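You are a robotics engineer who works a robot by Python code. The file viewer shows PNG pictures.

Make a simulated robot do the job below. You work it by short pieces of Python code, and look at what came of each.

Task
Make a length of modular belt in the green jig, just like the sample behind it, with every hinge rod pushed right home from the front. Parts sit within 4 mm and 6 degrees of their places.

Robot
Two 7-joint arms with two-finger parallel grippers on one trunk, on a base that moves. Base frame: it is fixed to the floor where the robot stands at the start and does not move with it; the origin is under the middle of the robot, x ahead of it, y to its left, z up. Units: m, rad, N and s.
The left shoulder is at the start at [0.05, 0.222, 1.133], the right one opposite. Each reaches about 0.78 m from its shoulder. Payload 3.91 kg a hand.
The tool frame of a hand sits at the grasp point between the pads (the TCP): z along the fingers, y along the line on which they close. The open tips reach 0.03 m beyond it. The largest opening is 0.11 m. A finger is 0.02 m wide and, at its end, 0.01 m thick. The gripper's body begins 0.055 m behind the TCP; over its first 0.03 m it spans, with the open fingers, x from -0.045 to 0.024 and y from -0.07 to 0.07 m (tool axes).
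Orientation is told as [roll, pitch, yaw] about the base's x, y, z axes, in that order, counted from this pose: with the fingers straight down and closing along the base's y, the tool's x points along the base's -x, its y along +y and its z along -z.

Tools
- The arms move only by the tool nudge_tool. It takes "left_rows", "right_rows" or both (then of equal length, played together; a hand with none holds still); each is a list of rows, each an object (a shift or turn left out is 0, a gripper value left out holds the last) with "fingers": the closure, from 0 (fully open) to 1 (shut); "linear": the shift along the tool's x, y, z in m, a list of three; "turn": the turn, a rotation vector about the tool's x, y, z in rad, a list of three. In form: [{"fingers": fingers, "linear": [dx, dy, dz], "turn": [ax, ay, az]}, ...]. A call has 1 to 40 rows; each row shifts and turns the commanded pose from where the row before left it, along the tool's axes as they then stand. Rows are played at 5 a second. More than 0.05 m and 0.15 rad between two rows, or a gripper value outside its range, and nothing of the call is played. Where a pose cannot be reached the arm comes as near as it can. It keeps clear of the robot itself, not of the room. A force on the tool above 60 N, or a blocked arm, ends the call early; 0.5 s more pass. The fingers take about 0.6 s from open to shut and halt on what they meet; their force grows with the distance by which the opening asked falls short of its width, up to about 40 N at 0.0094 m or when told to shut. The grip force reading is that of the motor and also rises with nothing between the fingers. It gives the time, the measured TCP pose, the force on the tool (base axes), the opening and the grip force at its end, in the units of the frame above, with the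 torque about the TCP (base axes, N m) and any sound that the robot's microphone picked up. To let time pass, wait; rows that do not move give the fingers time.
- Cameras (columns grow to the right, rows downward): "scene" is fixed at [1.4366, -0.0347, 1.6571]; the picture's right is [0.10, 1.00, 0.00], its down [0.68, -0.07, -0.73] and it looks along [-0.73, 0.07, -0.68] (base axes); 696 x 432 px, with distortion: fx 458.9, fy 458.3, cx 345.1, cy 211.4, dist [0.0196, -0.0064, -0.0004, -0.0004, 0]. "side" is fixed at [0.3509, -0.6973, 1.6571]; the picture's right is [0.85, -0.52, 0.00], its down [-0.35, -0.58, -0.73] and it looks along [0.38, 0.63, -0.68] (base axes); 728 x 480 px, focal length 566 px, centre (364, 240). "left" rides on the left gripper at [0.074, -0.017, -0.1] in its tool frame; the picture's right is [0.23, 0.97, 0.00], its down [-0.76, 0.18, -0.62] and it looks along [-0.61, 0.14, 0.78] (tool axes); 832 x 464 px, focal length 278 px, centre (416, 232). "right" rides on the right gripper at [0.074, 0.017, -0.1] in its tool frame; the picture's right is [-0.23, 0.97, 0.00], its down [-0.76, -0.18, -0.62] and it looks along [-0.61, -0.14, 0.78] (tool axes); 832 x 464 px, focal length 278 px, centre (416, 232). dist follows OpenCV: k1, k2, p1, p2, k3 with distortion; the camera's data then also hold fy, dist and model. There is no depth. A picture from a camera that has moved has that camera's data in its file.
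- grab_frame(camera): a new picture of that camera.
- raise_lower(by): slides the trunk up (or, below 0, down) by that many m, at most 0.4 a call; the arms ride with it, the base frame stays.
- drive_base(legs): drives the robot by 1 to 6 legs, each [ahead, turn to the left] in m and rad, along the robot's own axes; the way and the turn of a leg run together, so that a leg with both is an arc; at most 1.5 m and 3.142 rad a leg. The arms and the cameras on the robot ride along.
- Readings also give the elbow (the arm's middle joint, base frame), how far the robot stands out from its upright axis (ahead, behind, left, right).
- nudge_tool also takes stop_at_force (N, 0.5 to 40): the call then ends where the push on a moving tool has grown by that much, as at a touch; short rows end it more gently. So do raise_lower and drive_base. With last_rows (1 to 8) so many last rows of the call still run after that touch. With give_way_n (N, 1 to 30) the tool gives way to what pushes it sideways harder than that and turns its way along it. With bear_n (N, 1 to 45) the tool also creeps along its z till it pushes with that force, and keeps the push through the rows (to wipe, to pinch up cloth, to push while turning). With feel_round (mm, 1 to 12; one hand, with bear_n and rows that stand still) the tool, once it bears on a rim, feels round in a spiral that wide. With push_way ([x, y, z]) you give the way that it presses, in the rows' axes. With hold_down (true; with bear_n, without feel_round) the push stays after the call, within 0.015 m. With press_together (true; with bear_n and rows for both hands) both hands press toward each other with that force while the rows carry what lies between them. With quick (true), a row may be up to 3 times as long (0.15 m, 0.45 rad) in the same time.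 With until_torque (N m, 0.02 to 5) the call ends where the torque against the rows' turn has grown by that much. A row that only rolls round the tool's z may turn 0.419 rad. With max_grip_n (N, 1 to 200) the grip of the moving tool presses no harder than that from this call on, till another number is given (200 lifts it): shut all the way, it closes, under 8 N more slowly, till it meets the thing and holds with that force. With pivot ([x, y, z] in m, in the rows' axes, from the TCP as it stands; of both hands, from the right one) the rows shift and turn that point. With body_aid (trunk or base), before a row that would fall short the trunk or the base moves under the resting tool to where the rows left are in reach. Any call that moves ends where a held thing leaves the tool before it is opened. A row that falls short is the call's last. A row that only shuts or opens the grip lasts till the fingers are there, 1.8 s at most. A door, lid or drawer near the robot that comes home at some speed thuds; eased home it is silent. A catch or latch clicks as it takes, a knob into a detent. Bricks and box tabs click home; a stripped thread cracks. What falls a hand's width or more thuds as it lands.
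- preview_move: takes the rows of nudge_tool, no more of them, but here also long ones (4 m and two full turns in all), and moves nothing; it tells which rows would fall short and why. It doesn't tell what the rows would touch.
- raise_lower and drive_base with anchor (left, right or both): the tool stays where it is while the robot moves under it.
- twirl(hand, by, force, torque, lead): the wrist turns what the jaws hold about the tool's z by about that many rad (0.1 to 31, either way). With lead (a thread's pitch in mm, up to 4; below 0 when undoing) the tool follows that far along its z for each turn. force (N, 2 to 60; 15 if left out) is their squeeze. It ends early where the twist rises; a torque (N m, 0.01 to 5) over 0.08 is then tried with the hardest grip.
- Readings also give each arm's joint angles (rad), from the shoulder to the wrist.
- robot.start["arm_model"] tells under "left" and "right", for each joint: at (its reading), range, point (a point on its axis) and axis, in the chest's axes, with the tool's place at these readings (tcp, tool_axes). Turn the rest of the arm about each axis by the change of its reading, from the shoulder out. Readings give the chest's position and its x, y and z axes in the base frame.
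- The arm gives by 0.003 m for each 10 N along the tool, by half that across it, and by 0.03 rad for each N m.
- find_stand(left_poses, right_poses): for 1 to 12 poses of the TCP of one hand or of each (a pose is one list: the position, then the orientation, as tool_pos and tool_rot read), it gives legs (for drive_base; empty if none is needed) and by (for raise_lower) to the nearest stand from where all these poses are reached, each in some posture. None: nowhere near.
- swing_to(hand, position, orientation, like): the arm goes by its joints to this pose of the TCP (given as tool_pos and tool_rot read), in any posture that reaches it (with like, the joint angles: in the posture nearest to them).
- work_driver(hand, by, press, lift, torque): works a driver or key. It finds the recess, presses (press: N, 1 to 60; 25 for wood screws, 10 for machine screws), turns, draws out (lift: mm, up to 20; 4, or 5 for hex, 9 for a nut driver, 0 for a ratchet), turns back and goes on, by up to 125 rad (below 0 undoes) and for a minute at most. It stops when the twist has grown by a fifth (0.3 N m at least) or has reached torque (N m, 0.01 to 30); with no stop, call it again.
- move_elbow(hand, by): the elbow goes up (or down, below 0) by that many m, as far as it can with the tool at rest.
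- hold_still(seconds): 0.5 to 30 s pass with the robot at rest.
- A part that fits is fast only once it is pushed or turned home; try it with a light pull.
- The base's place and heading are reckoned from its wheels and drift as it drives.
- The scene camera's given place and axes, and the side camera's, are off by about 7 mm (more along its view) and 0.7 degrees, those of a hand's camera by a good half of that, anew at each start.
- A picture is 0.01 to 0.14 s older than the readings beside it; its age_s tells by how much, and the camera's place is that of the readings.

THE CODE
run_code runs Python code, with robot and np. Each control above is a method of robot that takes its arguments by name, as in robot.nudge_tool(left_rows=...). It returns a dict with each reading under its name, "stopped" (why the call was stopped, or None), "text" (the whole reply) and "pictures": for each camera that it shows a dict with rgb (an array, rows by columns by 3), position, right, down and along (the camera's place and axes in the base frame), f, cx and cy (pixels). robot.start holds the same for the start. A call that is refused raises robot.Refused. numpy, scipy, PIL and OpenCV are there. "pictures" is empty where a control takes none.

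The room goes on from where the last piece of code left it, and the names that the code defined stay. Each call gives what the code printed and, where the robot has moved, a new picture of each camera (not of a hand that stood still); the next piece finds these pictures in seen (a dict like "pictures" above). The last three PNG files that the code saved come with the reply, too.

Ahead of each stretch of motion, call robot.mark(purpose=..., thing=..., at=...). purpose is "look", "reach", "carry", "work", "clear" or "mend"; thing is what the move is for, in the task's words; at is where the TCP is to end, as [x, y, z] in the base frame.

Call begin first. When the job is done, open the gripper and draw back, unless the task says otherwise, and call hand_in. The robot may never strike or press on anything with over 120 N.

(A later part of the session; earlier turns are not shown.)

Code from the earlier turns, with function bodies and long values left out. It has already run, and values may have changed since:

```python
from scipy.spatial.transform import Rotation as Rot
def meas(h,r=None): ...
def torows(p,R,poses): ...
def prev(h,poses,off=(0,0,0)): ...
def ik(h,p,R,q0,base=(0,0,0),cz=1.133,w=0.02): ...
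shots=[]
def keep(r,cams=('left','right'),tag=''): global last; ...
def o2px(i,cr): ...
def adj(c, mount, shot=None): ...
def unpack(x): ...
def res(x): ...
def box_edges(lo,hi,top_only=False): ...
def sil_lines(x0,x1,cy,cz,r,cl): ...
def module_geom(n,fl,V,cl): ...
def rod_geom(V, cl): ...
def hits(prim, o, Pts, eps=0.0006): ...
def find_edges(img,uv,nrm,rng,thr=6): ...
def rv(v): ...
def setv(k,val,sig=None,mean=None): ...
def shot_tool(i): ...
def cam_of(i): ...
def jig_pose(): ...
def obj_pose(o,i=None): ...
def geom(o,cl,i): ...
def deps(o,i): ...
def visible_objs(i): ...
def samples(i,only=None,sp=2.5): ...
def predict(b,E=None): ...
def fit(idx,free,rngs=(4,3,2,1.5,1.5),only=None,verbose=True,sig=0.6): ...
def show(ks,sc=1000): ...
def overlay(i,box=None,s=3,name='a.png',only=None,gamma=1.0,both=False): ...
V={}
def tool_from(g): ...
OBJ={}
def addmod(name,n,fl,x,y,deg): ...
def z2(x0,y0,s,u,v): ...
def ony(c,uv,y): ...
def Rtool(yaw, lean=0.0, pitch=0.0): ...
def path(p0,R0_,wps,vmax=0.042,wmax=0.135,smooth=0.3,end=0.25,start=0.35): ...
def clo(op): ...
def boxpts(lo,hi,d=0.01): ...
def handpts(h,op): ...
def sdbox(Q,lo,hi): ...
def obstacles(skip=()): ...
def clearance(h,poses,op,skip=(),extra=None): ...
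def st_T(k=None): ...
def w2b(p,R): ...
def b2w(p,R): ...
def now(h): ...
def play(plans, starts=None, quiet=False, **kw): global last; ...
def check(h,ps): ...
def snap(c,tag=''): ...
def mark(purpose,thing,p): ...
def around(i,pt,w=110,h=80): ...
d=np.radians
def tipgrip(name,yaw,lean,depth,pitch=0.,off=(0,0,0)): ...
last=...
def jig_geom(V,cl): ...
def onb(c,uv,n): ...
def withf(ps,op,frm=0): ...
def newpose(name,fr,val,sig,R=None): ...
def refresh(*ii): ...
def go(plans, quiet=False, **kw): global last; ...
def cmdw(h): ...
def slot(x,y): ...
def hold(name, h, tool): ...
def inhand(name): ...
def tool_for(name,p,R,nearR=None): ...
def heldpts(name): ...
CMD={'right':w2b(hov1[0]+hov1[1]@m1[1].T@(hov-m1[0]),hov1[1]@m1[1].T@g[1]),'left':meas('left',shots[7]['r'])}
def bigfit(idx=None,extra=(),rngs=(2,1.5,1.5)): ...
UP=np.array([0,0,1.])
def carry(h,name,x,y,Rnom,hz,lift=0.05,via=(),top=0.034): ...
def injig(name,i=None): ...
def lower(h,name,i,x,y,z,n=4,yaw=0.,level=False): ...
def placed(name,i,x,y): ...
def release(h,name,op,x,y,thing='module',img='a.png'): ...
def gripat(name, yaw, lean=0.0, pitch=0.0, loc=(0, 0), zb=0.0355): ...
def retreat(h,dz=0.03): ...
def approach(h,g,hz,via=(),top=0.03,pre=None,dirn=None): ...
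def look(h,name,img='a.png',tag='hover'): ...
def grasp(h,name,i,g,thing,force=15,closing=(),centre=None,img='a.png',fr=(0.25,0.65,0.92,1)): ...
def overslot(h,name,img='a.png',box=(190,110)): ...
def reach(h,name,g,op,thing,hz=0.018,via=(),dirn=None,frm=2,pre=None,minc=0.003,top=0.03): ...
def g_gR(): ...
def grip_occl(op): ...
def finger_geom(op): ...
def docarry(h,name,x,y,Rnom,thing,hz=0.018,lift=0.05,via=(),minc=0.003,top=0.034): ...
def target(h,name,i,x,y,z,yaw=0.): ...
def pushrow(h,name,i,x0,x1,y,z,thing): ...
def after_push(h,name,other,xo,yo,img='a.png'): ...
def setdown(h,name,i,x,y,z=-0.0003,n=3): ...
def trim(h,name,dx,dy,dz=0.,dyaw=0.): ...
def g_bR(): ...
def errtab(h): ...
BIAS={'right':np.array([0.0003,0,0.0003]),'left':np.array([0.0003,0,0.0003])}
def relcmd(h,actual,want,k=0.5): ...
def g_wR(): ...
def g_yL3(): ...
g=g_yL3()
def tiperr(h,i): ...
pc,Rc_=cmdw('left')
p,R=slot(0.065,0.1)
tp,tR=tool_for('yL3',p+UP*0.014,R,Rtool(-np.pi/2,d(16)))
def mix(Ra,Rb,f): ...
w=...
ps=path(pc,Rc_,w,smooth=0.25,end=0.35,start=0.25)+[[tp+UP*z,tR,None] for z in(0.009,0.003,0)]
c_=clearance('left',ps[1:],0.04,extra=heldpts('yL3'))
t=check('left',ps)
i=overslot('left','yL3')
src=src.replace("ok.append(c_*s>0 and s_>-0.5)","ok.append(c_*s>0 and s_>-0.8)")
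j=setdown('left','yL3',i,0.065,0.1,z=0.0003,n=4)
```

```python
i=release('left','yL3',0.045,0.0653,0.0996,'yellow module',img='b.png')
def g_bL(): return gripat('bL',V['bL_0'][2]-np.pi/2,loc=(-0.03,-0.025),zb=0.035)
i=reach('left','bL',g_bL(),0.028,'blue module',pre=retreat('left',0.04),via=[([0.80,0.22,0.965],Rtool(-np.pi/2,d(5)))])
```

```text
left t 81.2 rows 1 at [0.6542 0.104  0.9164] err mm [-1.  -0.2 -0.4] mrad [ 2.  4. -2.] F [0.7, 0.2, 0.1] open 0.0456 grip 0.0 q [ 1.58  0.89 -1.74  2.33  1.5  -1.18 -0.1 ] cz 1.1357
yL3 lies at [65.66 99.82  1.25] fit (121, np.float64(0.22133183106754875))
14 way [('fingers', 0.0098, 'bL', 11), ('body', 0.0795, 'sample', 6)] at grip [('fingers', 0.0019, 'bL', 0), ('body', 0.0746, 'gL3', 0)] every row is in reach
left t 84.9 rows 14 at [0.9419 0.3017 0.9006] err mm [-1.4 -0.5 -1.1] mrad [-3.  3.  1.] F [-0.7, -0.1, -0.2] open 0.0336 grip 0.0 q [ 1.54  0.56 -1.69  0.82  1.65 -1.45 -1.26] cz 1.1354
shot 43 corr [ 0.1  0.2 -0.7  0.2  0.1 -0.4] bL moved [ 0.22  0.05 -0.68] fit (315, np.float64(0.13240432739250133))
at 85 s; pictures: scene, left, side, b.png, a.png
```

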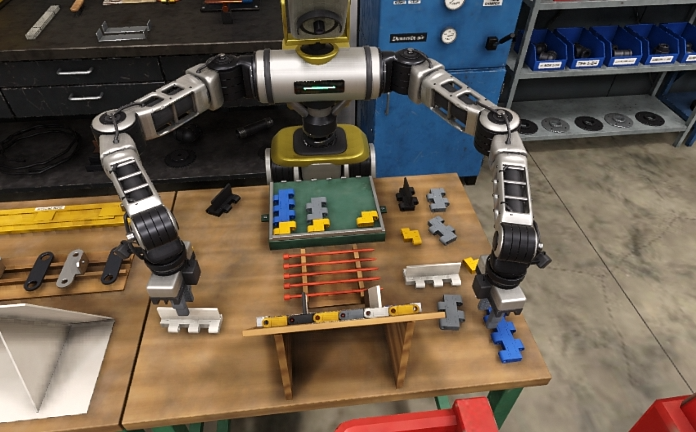

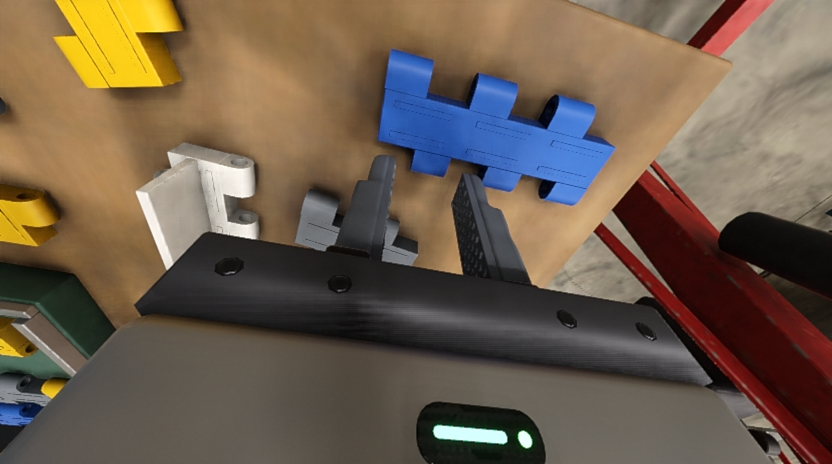

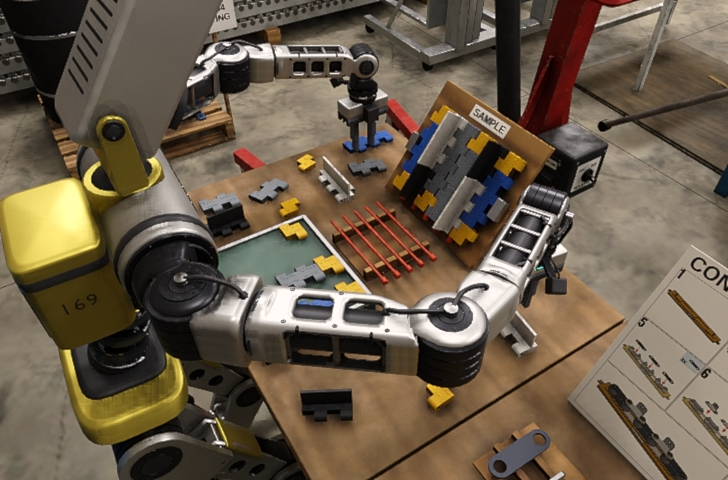

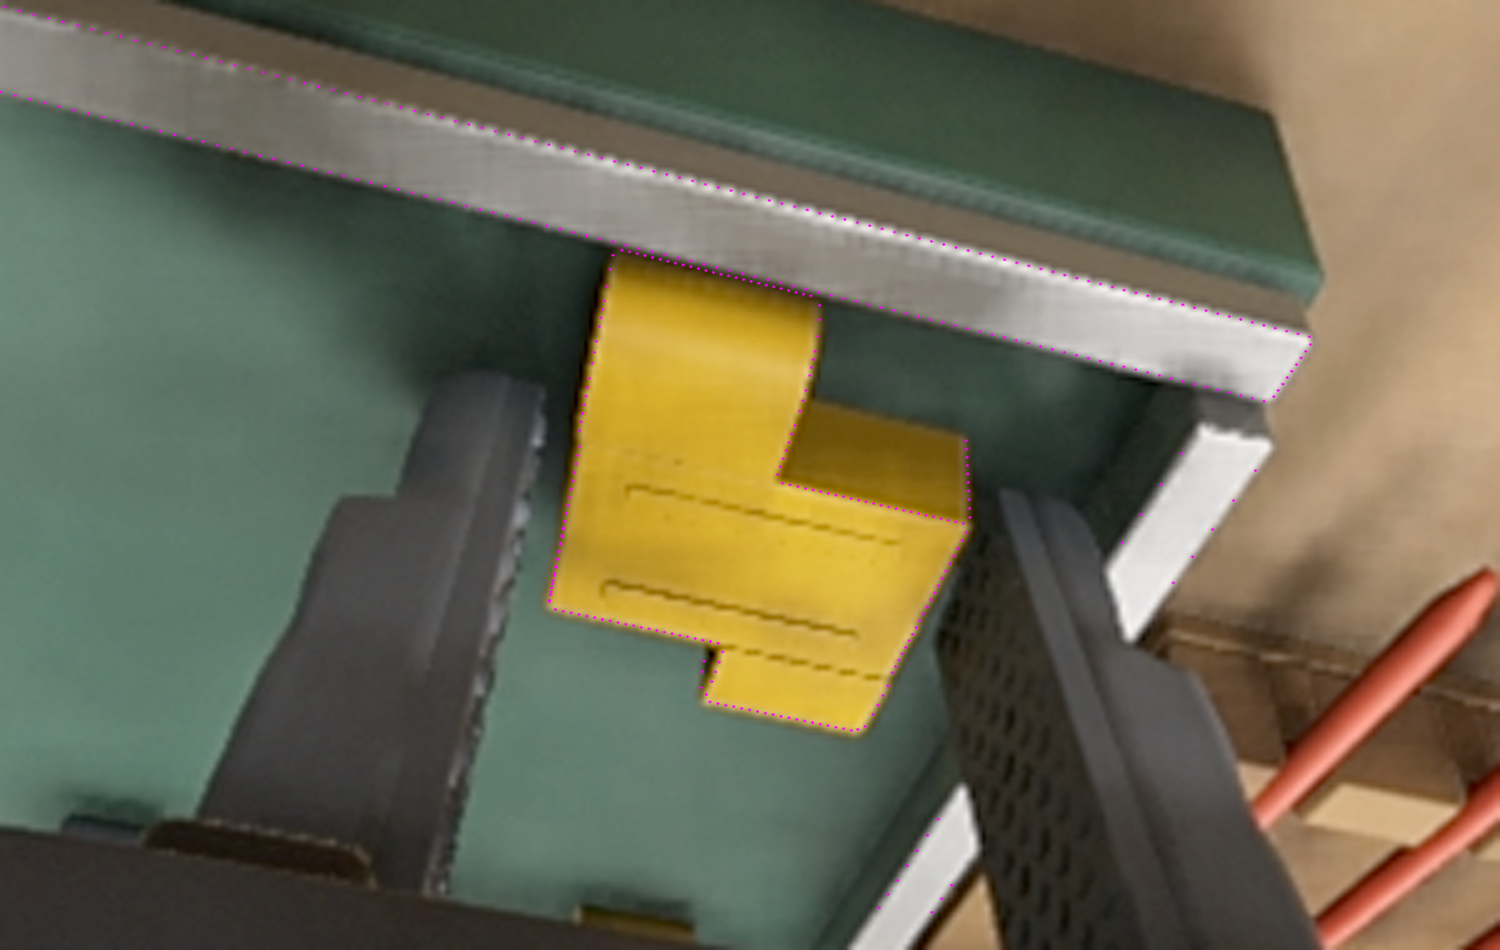

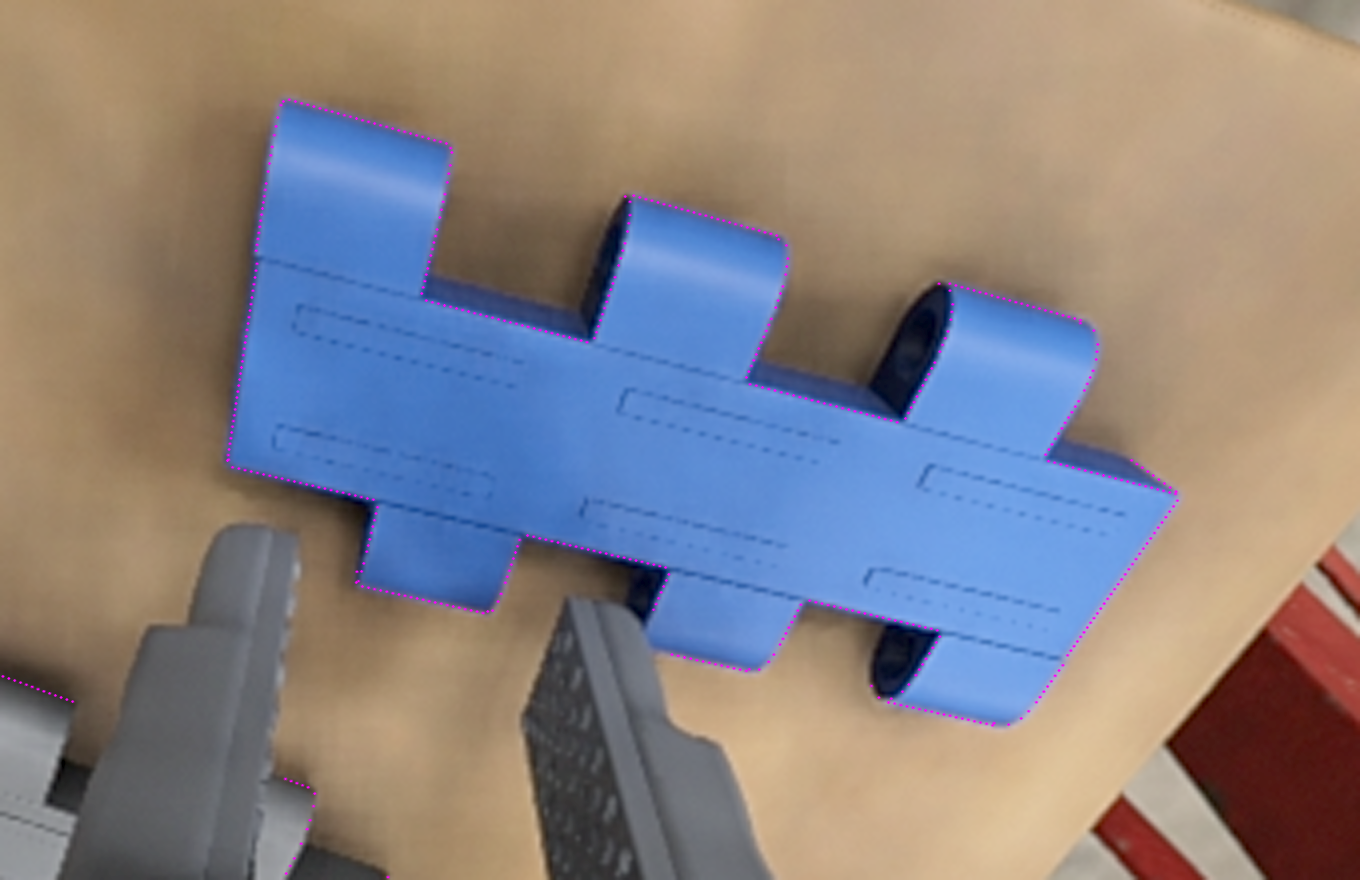

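```python
BIAS['left']=0.5*(BIAS['left']+tiperr('left',i))
j=grasp('left','bL',i,g_bL(),'blue module',force=28,centre=(-0.03,-0.02),img='b.png')
assert 0.016<last['left_opening']<0.021
i=docarry('left','bL',-0.017,0.1,Rtool(-np.pi/2),'blue module',lift=0.065,via=[(np.array([0.80,0.23,0.962]),Rtool(d(-88)))])
```

```text
go 16.7 side [1.4 0.3 0. ]
left t 86.6 rows 5 at [0.9433 0.303  0.8849] err mm [-1.5  0.5 -0.2] mrad [1. 4. 4.] F [-0.2, -0.7, 0.5] open 0.0185 grip 28.7 q [ 1.51  0.54 -1.72  0.78  1.66 -1.41 -1.27] cz 1.1383
actual-want [0.2 0.1 0.5] [3. 1. 3.]
in hand [25.7 30.2 35.   1.3 -3.5  3.5] was [25.3 30.1 35.6] {(44, 'bL'): (335, np.float64(0.10850244015446248))}
19 [('fingers', 0.023, 'jig', 17), ('body', 0.0842, 'sample', 3), ('held', 0.006, 'yL3', 17)] left hand would fall short: row 15 (row 15: joint 4 at its end (1 is at the shoulder); short by 0.025 m and 0.0 rad; the last pose is in reach with the trunk moved by 0.05 m; with body_aid the robot looks for a place from which the rows are in reach)
Traceback (most recent call last):
  File "code53", line 5, in <module>
    i=docarry('left','bL',-0.017,0.1,Rtool(-np.pi/2),'blue module',lift=0.065,via=[(np.array([0.80,0.23,0.962]),Rtool(d(-88)))])
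  File "code36", line 19, in docarry
    assert min(x_[1] for x_ in c_)>minc and t.startswith('every')
           ^^^^^^^^^^^^^^^^^^^^^^^^^^^^^^^^^^^^^^^^^^^^^^^^^^^^^^
AssertionError
at 87 s; pictures: scene, left, side, b.png
```

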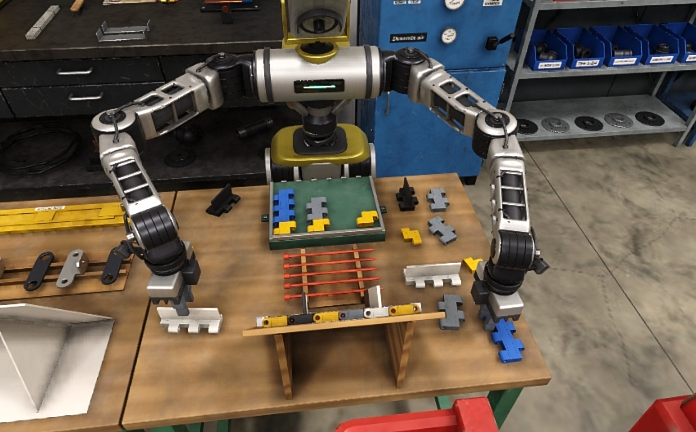

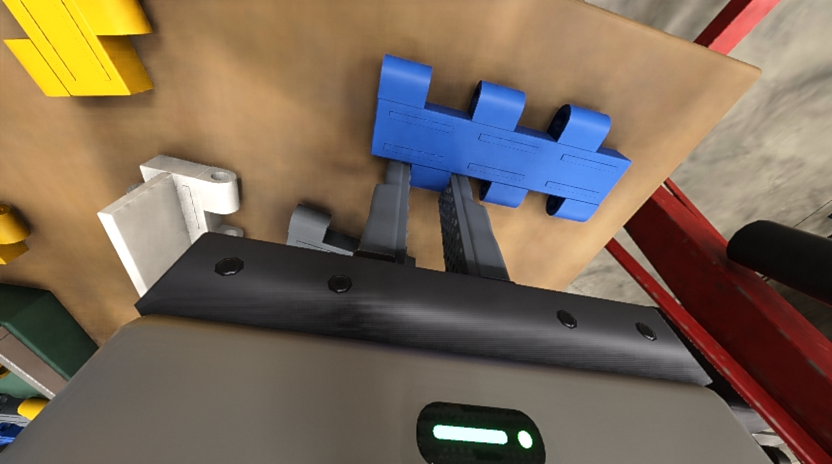

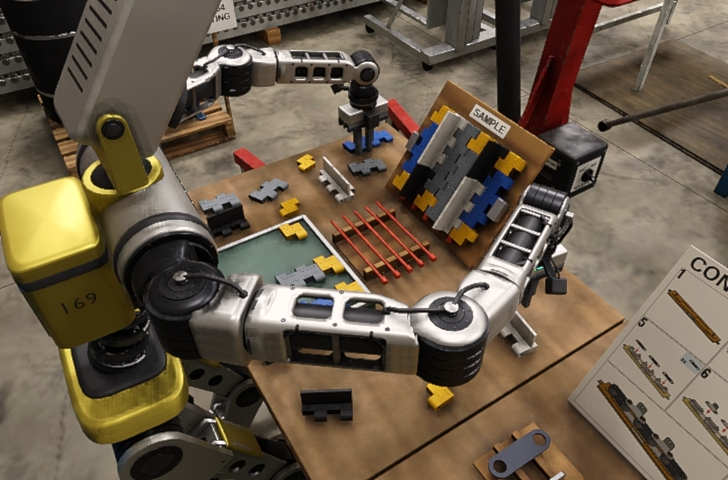

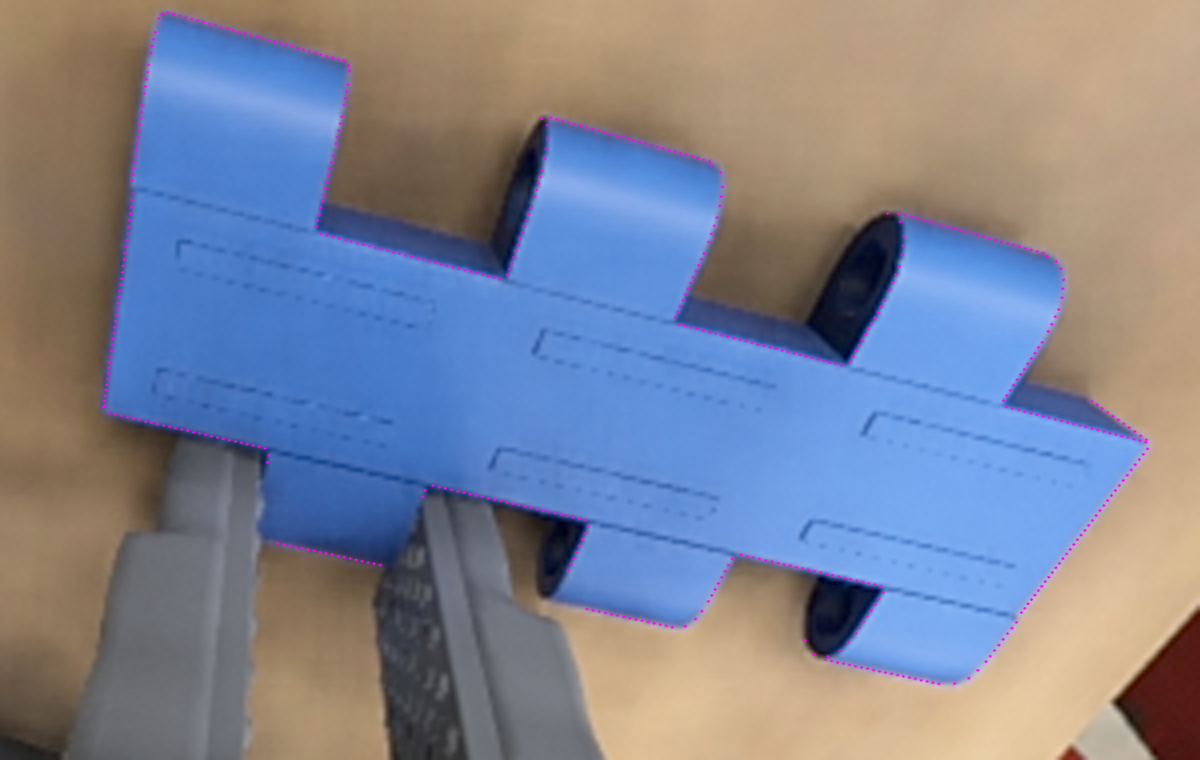

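```python
def checkoff(h,poses,off):
    p,R=now(h); return robot.preview_move(**{h+'_rows':torows(p,R,[(a[0]-np.array(off),a[1]) for a in poses])})['text']
p,R=slot(-0.017,0.1); tp,tR=tool_for('bL',p,R,Rtool(-np.pi/2))
for dz in (0.07,0.09):
    print(dz,checkoff('left',[(np.array([0.8,0.23,0.96]),tR),(tp+[0.06,0.04,0.05],tR),(tp+UP*0.04,tR),(tp+UP*0.018,tR),(tp,tR)],(0,0,dz)))
    g=gripat('gL3',V['gL3_0'][2]-np.pi/2,loc=(0.01,0.025)); print('  gL3',checkoff('left',[g],(0,0,dz)))
    g=gripat('gL2',V['gL2_0'][2]-np.pi/2,loc=(0.01,0.025)); print('  gL2',checkoff('left',[g],(0,0,dz)))
    print('  gL2 place',checkoff('left',[(slot(-0.01,0.045)[0]+UP*0.08,tR),(slot(-0.01,0.045)[0]+UP*0.035,tR)],(0,0,dz)))
    print('  wR',checkoff('right',[g_wR(),(np.array([0.75,-0.1,1.0]),Rtool(0.6)),(slot(0.04,0.06)[0]+UP*0.1,Rtool(0)),(slot(0.04,0.06)[0]+UP*0.056,Rtool(0))],(0,0,dz)))
print(last['trunk travel left (down, up)'])
```

```text
0.07 every row is in reach
  gL3 every row is in reach
  gL2 every row is in reach
  gL2 place every row is in reach
  wR every row is in reach
0.09 every row is in reach
  gL3 every row is in reach
  gL2 every row is in reach
  gL2 place every row is in reach
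  wR every row is in reach
[-0.379, 0.103]
at 87 s; pictures: scene, side
```

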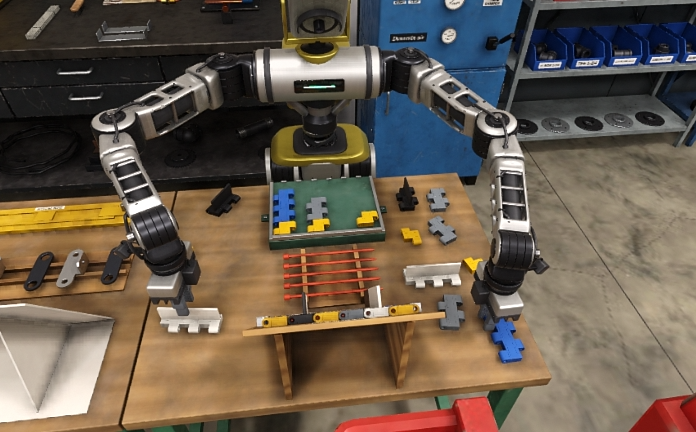

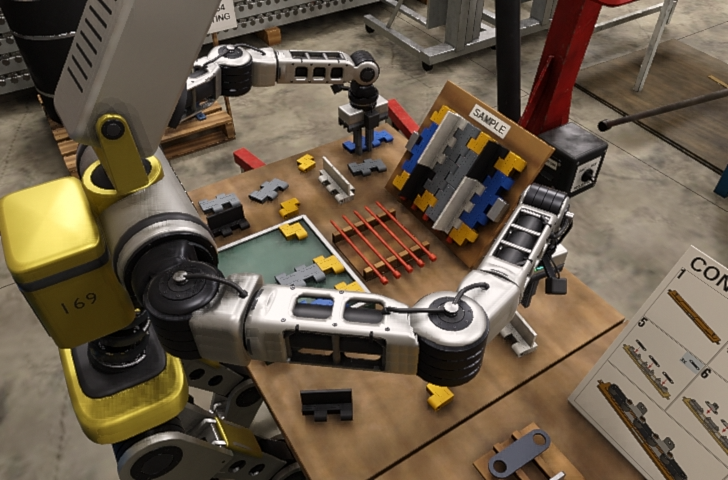

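```python
mark('carry','blue module',tp)
pl0=meas('left'); cz0=last['chest position'][2]
r=robot.raise_lower(by=0.08,anchor='right'); last=r
print(r['stopped'],r['time_s'],r['left_tool_pos'],r['right_tool_pos'],r['chest position'],r['left_opening'],[l for l in r['text'].split('\n') if not l.split(':')[0] in r])
CMD['left']=(CMD['left'][0]+UP*0.08,CMD['left'][1])
print('left diff',(meas('left')[0]-CMD['left'][0])*1000,'right diff',(meas('right')[0]-CMD['right'][0])*1000)
pc,Rc_=cmdw('left'); tp=tp+UP*0.018-BIAS['left']
w=[(np.array([0.80,0.23,0.965]),mix(Rc_,tR,0.4)),(tp+[0.045,0.03,0.025],tR),(tp+UP*0.02,tR),(tp+UP*0.01,tR)]
ps=path(pc,Rc_,w,smooth=0.3,end=0.25,start=0.3)+[[tp+UP*z,tR,None] for z in(0.003,0)]
c_=clearance('left',ps,0.02,extra=heldpts('bL')); t=check('left',ps); print(len(ps),c_,t)
assert min(x[1] for x in c_)>0.004 and t.startswith('every')
go({'left':ps})
i=overslot('left','bL'); print(tiperr('left',i)*1000)
```

```text
None 88.4 [0.9412, 0.3017, 0.9637] [0.8863, -0.2942, 0.933] [0.3441, -0.001, 1.2156] 0.0187 []
left diff [-1.8812 -0.1314 -1.3683] right diff [ 0.1228 -1.2075 -1.5241]
16 [('fingers', 0.0242, 'jig', 15), ('body', 0.0863, 'sample', 2), ('held', 0.0062, 'yL3', 15)] every row is in reach
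left t 91.9 rows 16 at [0.5424 0.069  0.9324] err mm [-1.   0.6 -0.6] mrad [-3.  2.  3.] F [-0.4, -0.7, -0.5] open 0.0187 grip 23.9 q [ 1.39  0.43 -1.89  2.47  1.16 -1.46  0.54] cz 1.2179
shot 45 corr [-0.5  0.7 -0.5  0.2 -1.  -0.9] slip [ 0.1 -0.1 -0.1  3.3  2.  -1.2] 
  in jig [-16.75 100.7   17.51] [-0.4  5.4  1.2] {'yL1': (37, 0.13), 'yL3': (102, 0.27), 'bL': (333, 0.14), 'jig': (307, 0.18)}
[-1.0265  0.5001 -1.5573]
at 92 s; pictures: scene, left, side, a.png
```

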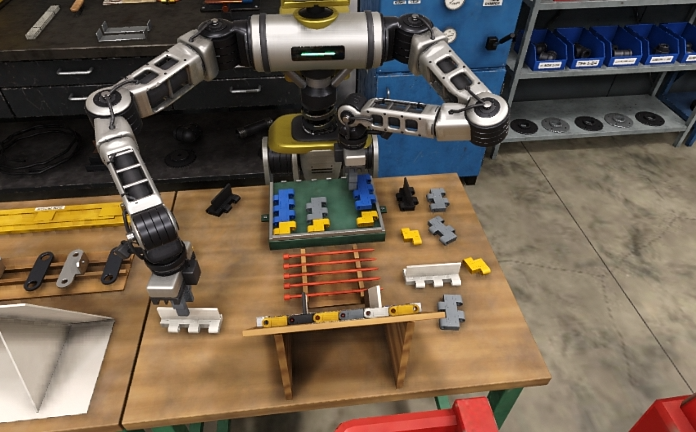

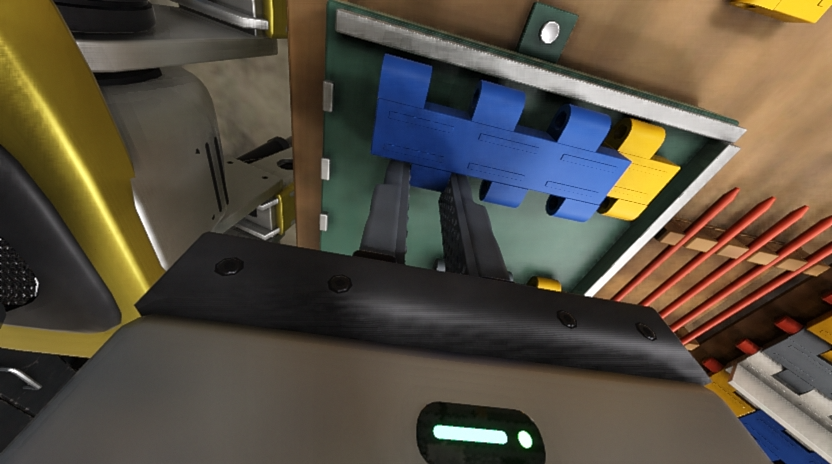

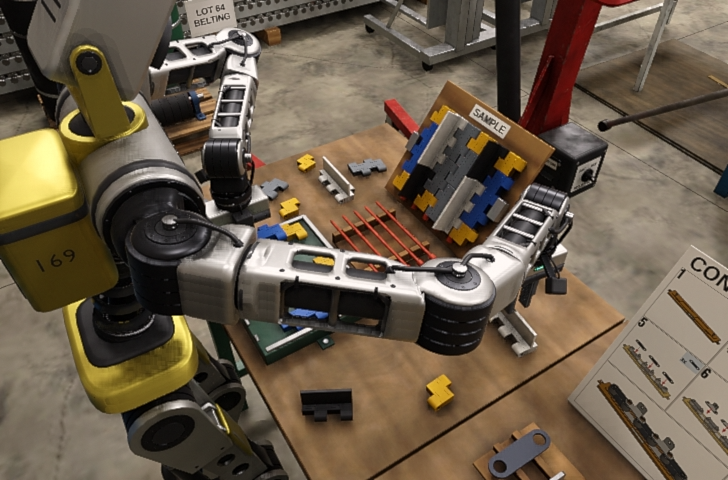

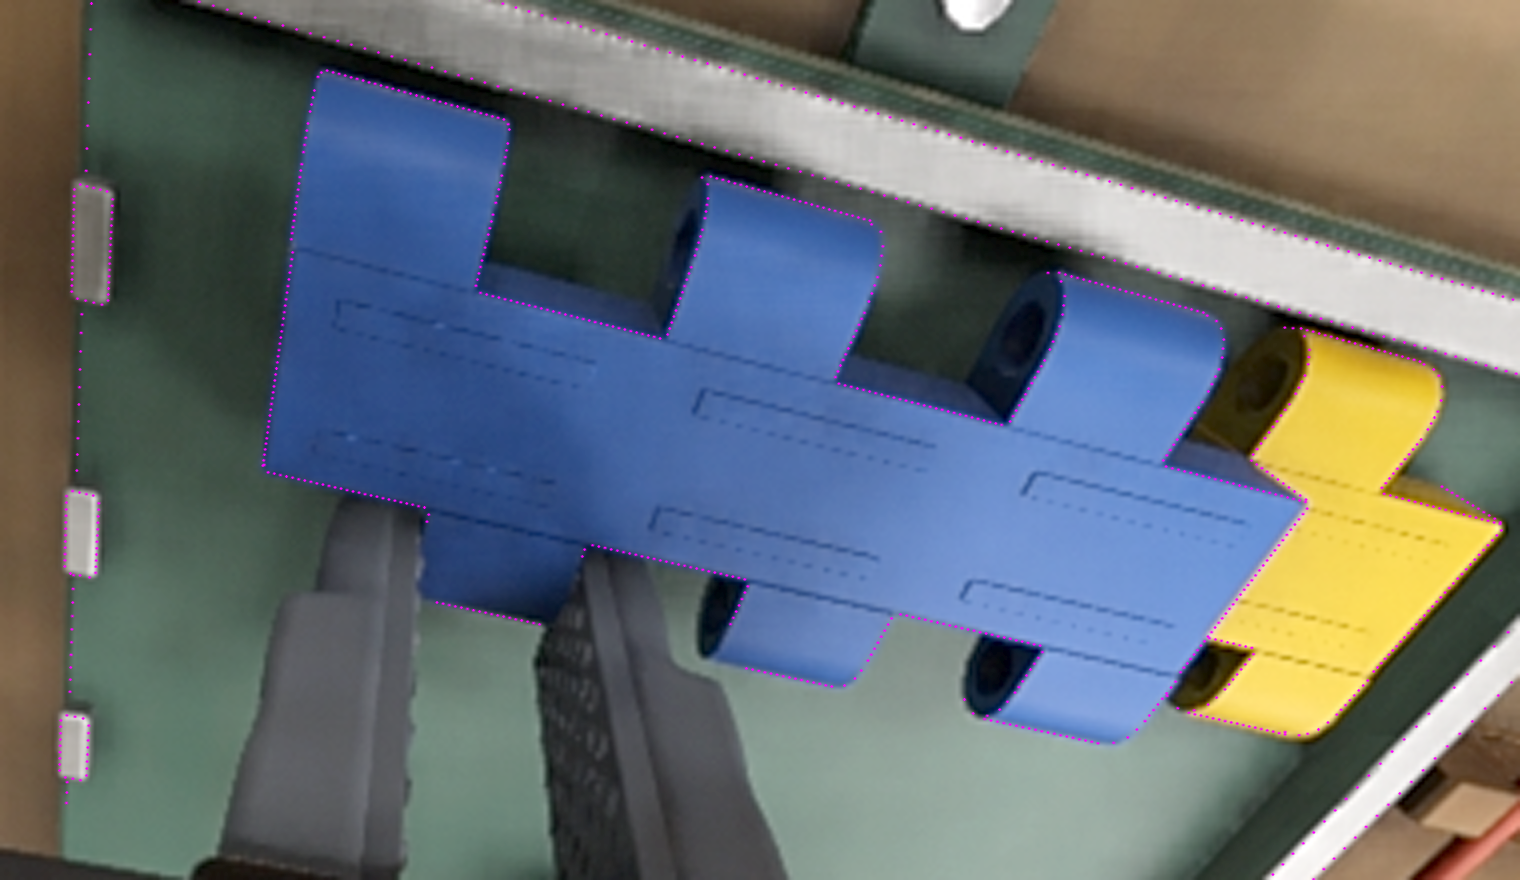

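```python
BIAS['left']=0.5*(BIAS['left']+tiperr('left',i))
pushrow('left','bL',i,-0.017,0.0005,0.1,0.0016,'blue and yellow modules')
i=after_push('left','bL','yL3',0.080,0.0998); print(tiperr('left',i)*1000)
```

```text
left t 93.9 rows 9 at [0.5591 0.0695 0.9162] err mm [-1.7  1.3 -0.8] mrad [-2.  1.  2.] F [0.1, 0.8, -1.6] open 0.0187 grip 24.9 q [ 1.37  0.46 -1.91  2.4   1.13 -1.42  0.46] cz 1.2179
shot 46 yL3 [ 79.47 100.06  -0.77] bL [ 0.4  99.84  1.25] [0.7 5.2 0.3] {'yL1': (19, 0.1), 'yL3': (121, 0.19), 'bL': (333, 0.14), 'jig': (315, 0.21)}
[-1.2168  0.2003 -1.8429]
at 94 s; pictures: scene, left, side, a.png
```

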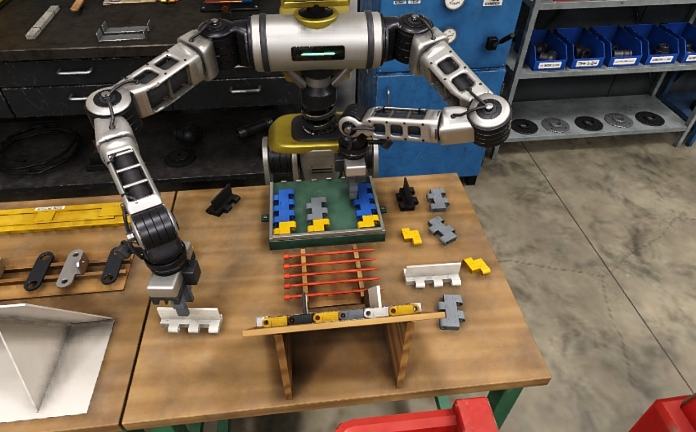

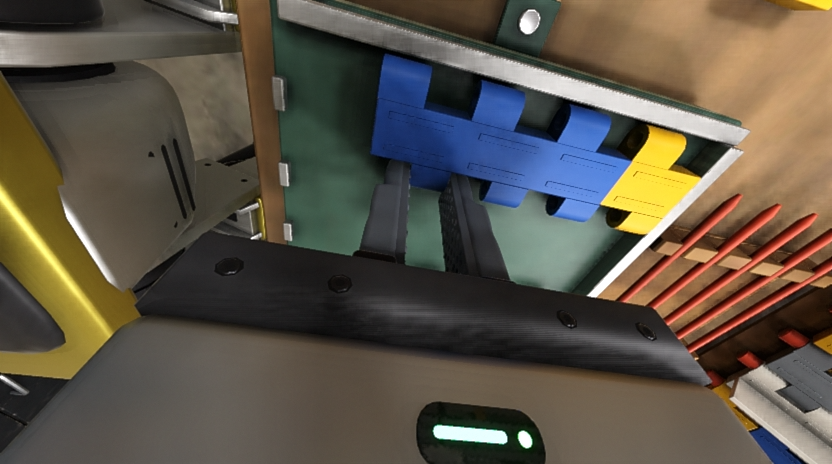

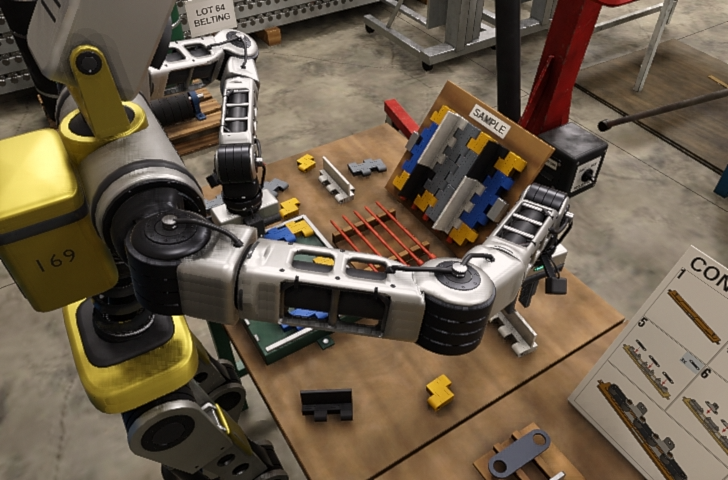

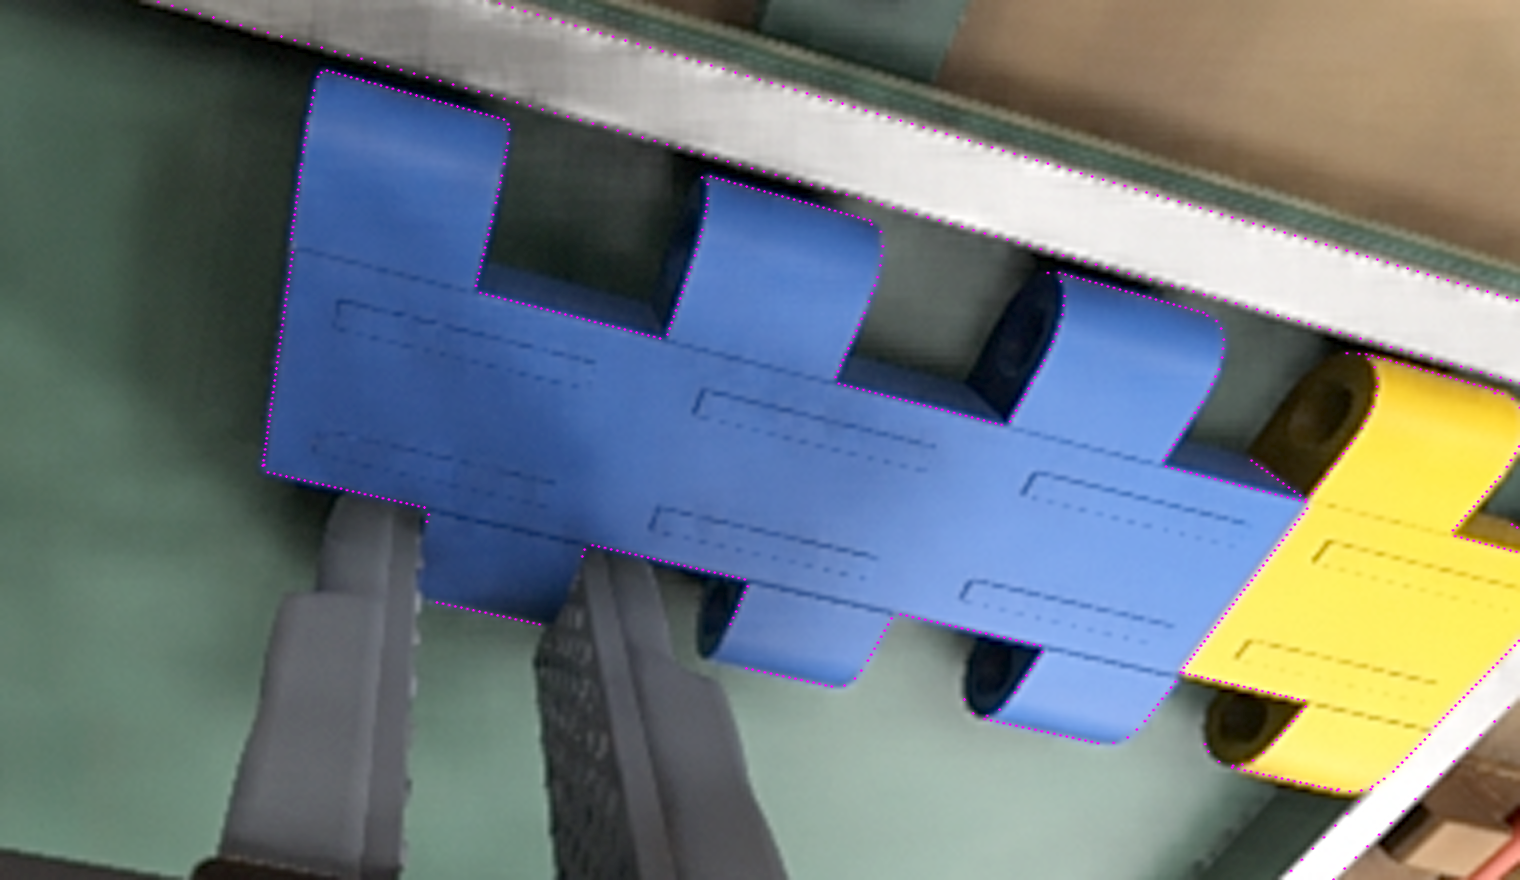

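```python
pc,Rc_=cmdw('left'); Rj=jig_pose()[1]
go({'left':[[pc+Rj@np.array([0.0009,0.0001,0]),Rc_,None]]})
i=after_push('left','bL','yL3',0.0803,0.1,img=None)
l,e=injig('bL',i); ky=V[OBJ['yL3']['key']]
if abs(ky[0]-0.0804)<0.0005: j=trim('left','bL',(ky[0]-0.08+0.0004)/2-l[0],0.1-l[1],0.0004-l[2])
```

```text
left t 94.6 rows 1 at [0.5614 0.0687 0.9153] err mm [-0.3  0.4 -1.7] mrad [1. 3. 4.] F [0.1, 0.2, -2.1] open 0.0187 grip 24.5 q [ 1.4   0.45 -1.92  2.4   1.15 -1.4   0.47] cz 1.2148
shot 47 yL3 [ 80.94 100.07   0.27] bL [ 1.58 99.71  1.05] [1.5 6.4 1.5] {'yL1': (18, 0.26), 'yL3': (142, 0.26), 'bL': (332, 0.14), 'jig': (311, 0.19)}
at 95 s; pictures: scene, side
```

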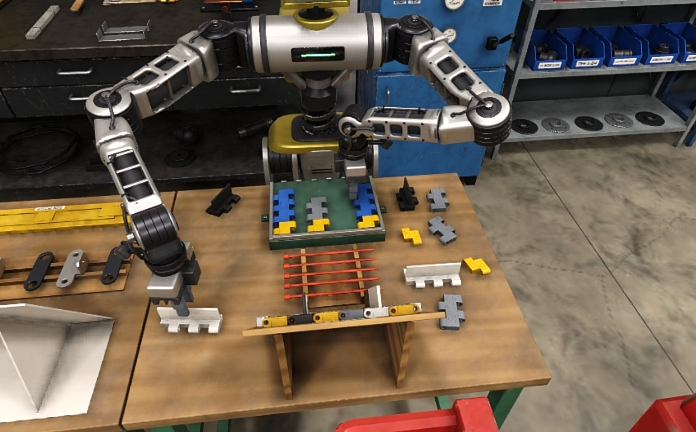

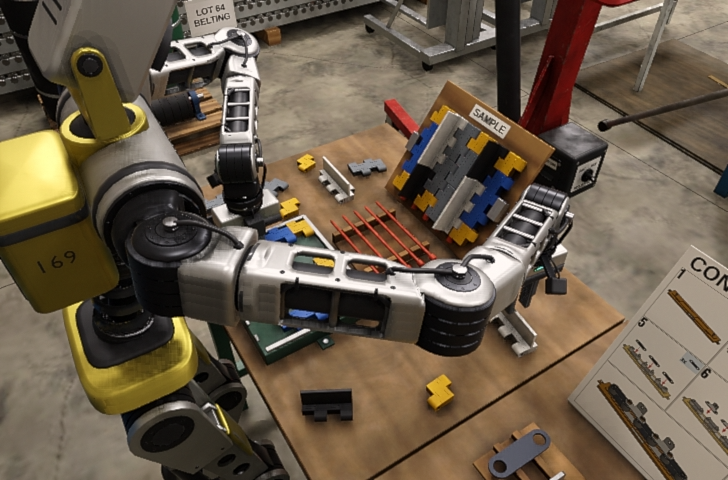

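```python
X0=0.00065
j=trim('left','bL',-0.0008,0.0003,-0.0006)
l,e=injig('bL',j)
if abs(l[0]-0.00075)<0.0003 and abs(l[1]-0.1)<0.0006 and l[2]<0.0009: i=release('left','bL',0.026,l[0],l[1],'blue module')
```

```text
left t 95.0 rows 1 at [0.5596 0.0691 0.914 ] err mm [-1.3  0.5 -2.4] mrad [-1.  3.  4.] F [0.2, -0.3, 0.2] open 0.0187 grip 23.9 q [ 1.39  0.45 -1.92  2.4   1.15 -1.4   0.47] cz 1.215
shot 48 now at [ 0.6  99.71  1.32] [-0.1  5.8  1.3]
at 95 s; pictures: scene, side
```

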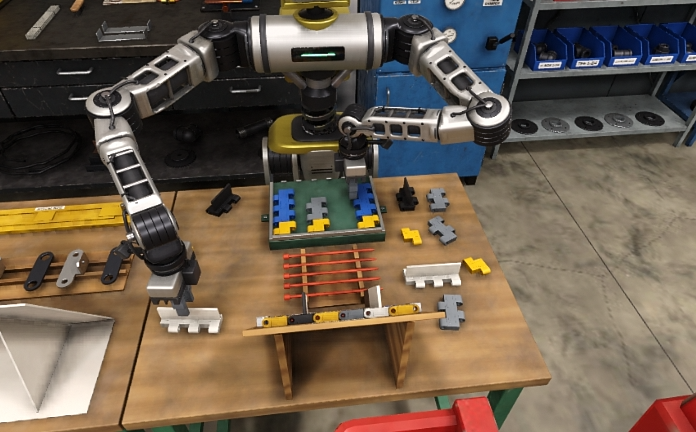

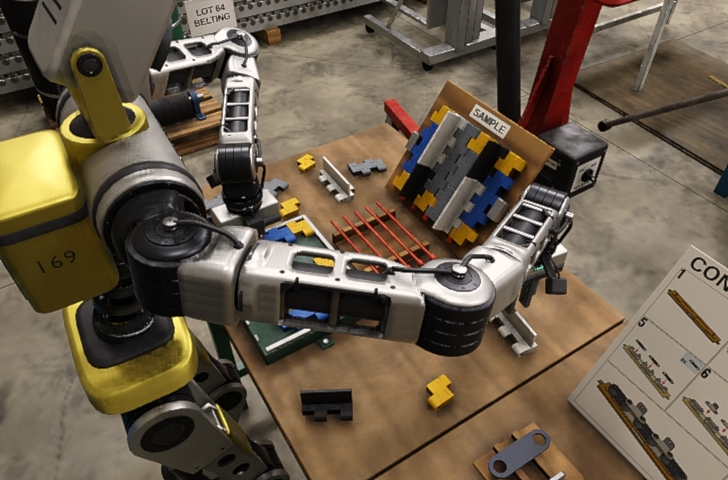

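```python
j=trim('left','bL',0.0001,0.0001,-0.001)
l,e=injig('bL',j)
if abs(l[0]-0.00075)<0.0004 and abs(l[1]-0.1)<0.0007 and l[2]<0.0012: i=release('left','bL',0.026,l[0],l[1],'blue module')
```

```text
left t 95.4 rows 1 at [0.5592 0.069  0.9146] err mm [-1.8  0.3 -0.8] mrad [-0. -1.  4.] F [0.0, -0.3, -1.6] open 0.0187 grip 24.3 q [ 1.39  0.45 -1.93  2.4   1.14 -1.4   0.48] cz 1.215
shot 49 now at [ 0.55 99.85  0.35] [1.3 4.2 1.3]
left t 96.0 rows 1 at [0.5592 0.069  0.9145] err mm [-1.8  0.3 -0.9] mrad [-1.  1.  1.] F [-0.2, 0.0, 0.1] open 0.0255 grip 0.0 q [ 1.39  0.45 -1.93  2.4   1.14 -1.41  0.48] cz 1.215
bL lies at [ 0.67 99.86  1.17] fit (347, np.float64(0.12810157984521597))
at 96 s; pictures: scene, left, side, a.png
```

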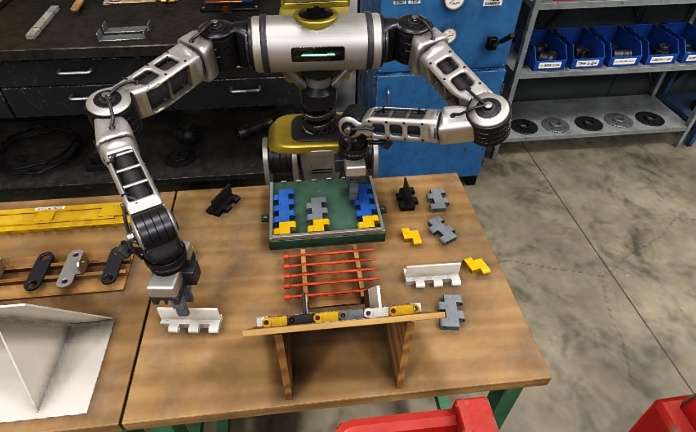

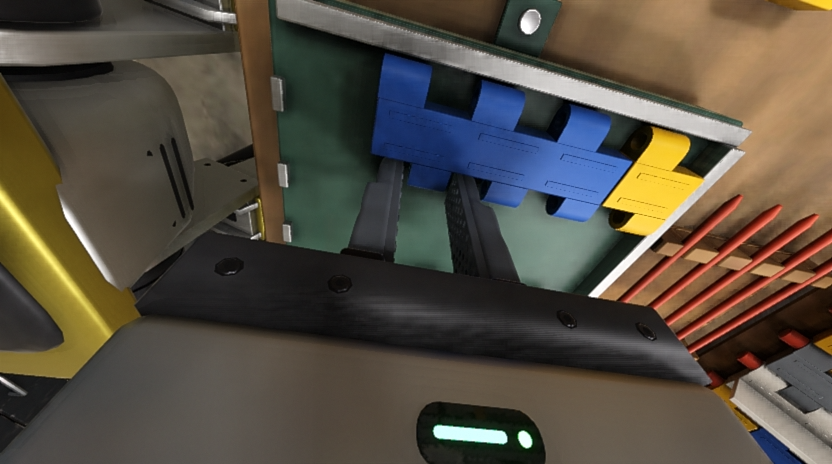

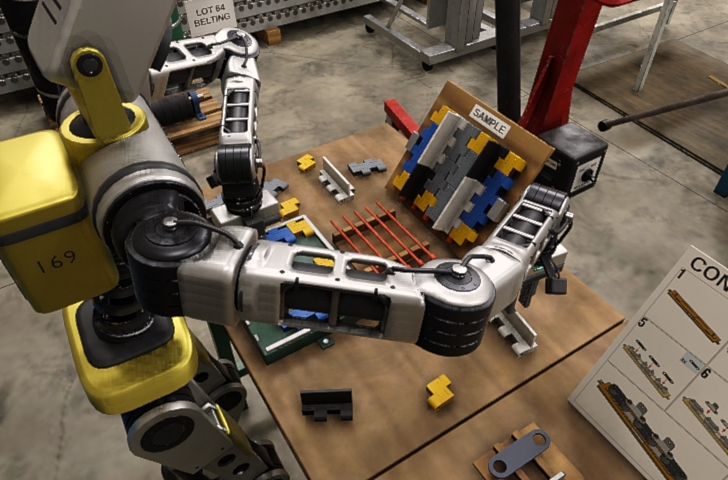

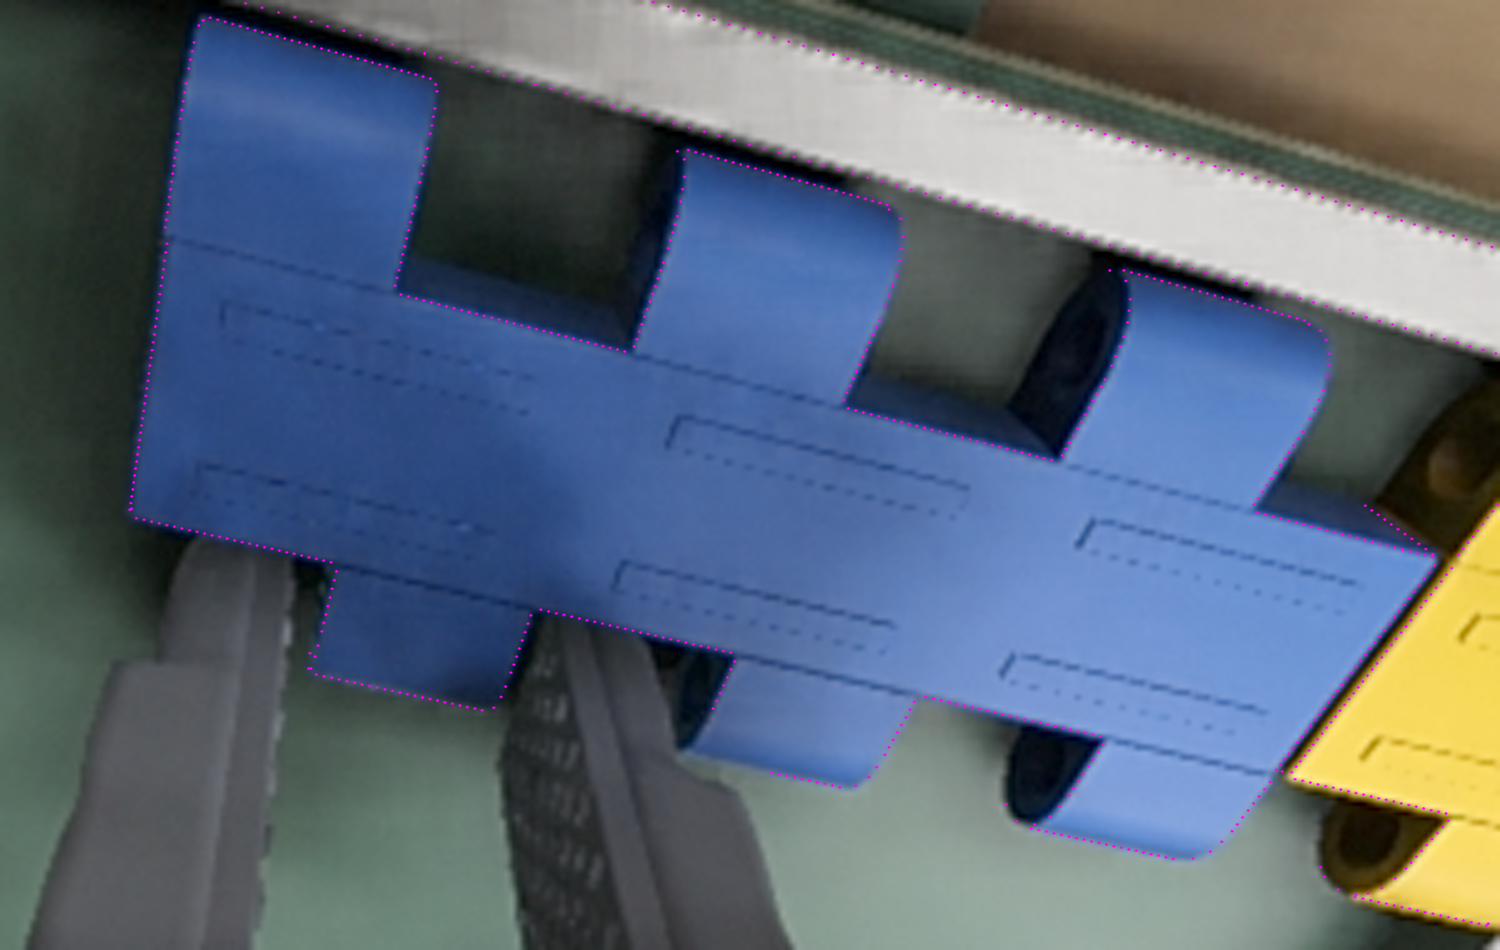

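```python
def g_gL3(): return gripat('gL3',V['gL3_0'][2]-np.pi/2,loc=(0.01,0.025),zb=0.035)
i=reach('left','gL3',g_gL3(),0.027,'grey module',pre=retreat('left',0.032),via=[([0.62,0.115,0.96],Rtool(d(-90))),([0.80,0.21,0.96],Rtool(d(-95)))])
print(tiperr('left',i)*1000)
```

```text
16 way [('fingers', 0.0097, 'gL3', 13), ('body', 0.048, 'sample', 9)] at grip [('fingers', 0.0017, 'gL3', 0), ('body', 0.0504, 'board', 0)] every row is in reach
left t 99.5 rows 16 at [0.9283 0.2611 0.8998] err mm [ 0.6  0.5 -1.9] mrad [0. 1. 2.] F [0.2, 0.5, 0.0] open 0.0265 grip 0.0 q [ 1.41  0.51 -1.75  0.88  1.62 -1.28 -1.33] cz 1.2181
shot 51 corr [ 0.7 -0.8  1.2 -0.2 -0.2 -0.1] gL3 moved [ 0.44 -0.22  5.82] fit (91, np.float64(0.21414850652217052))
[-0.575  -0.1406 -1.7293]
at 100 s; pictures: scene, left, side, a.png
```

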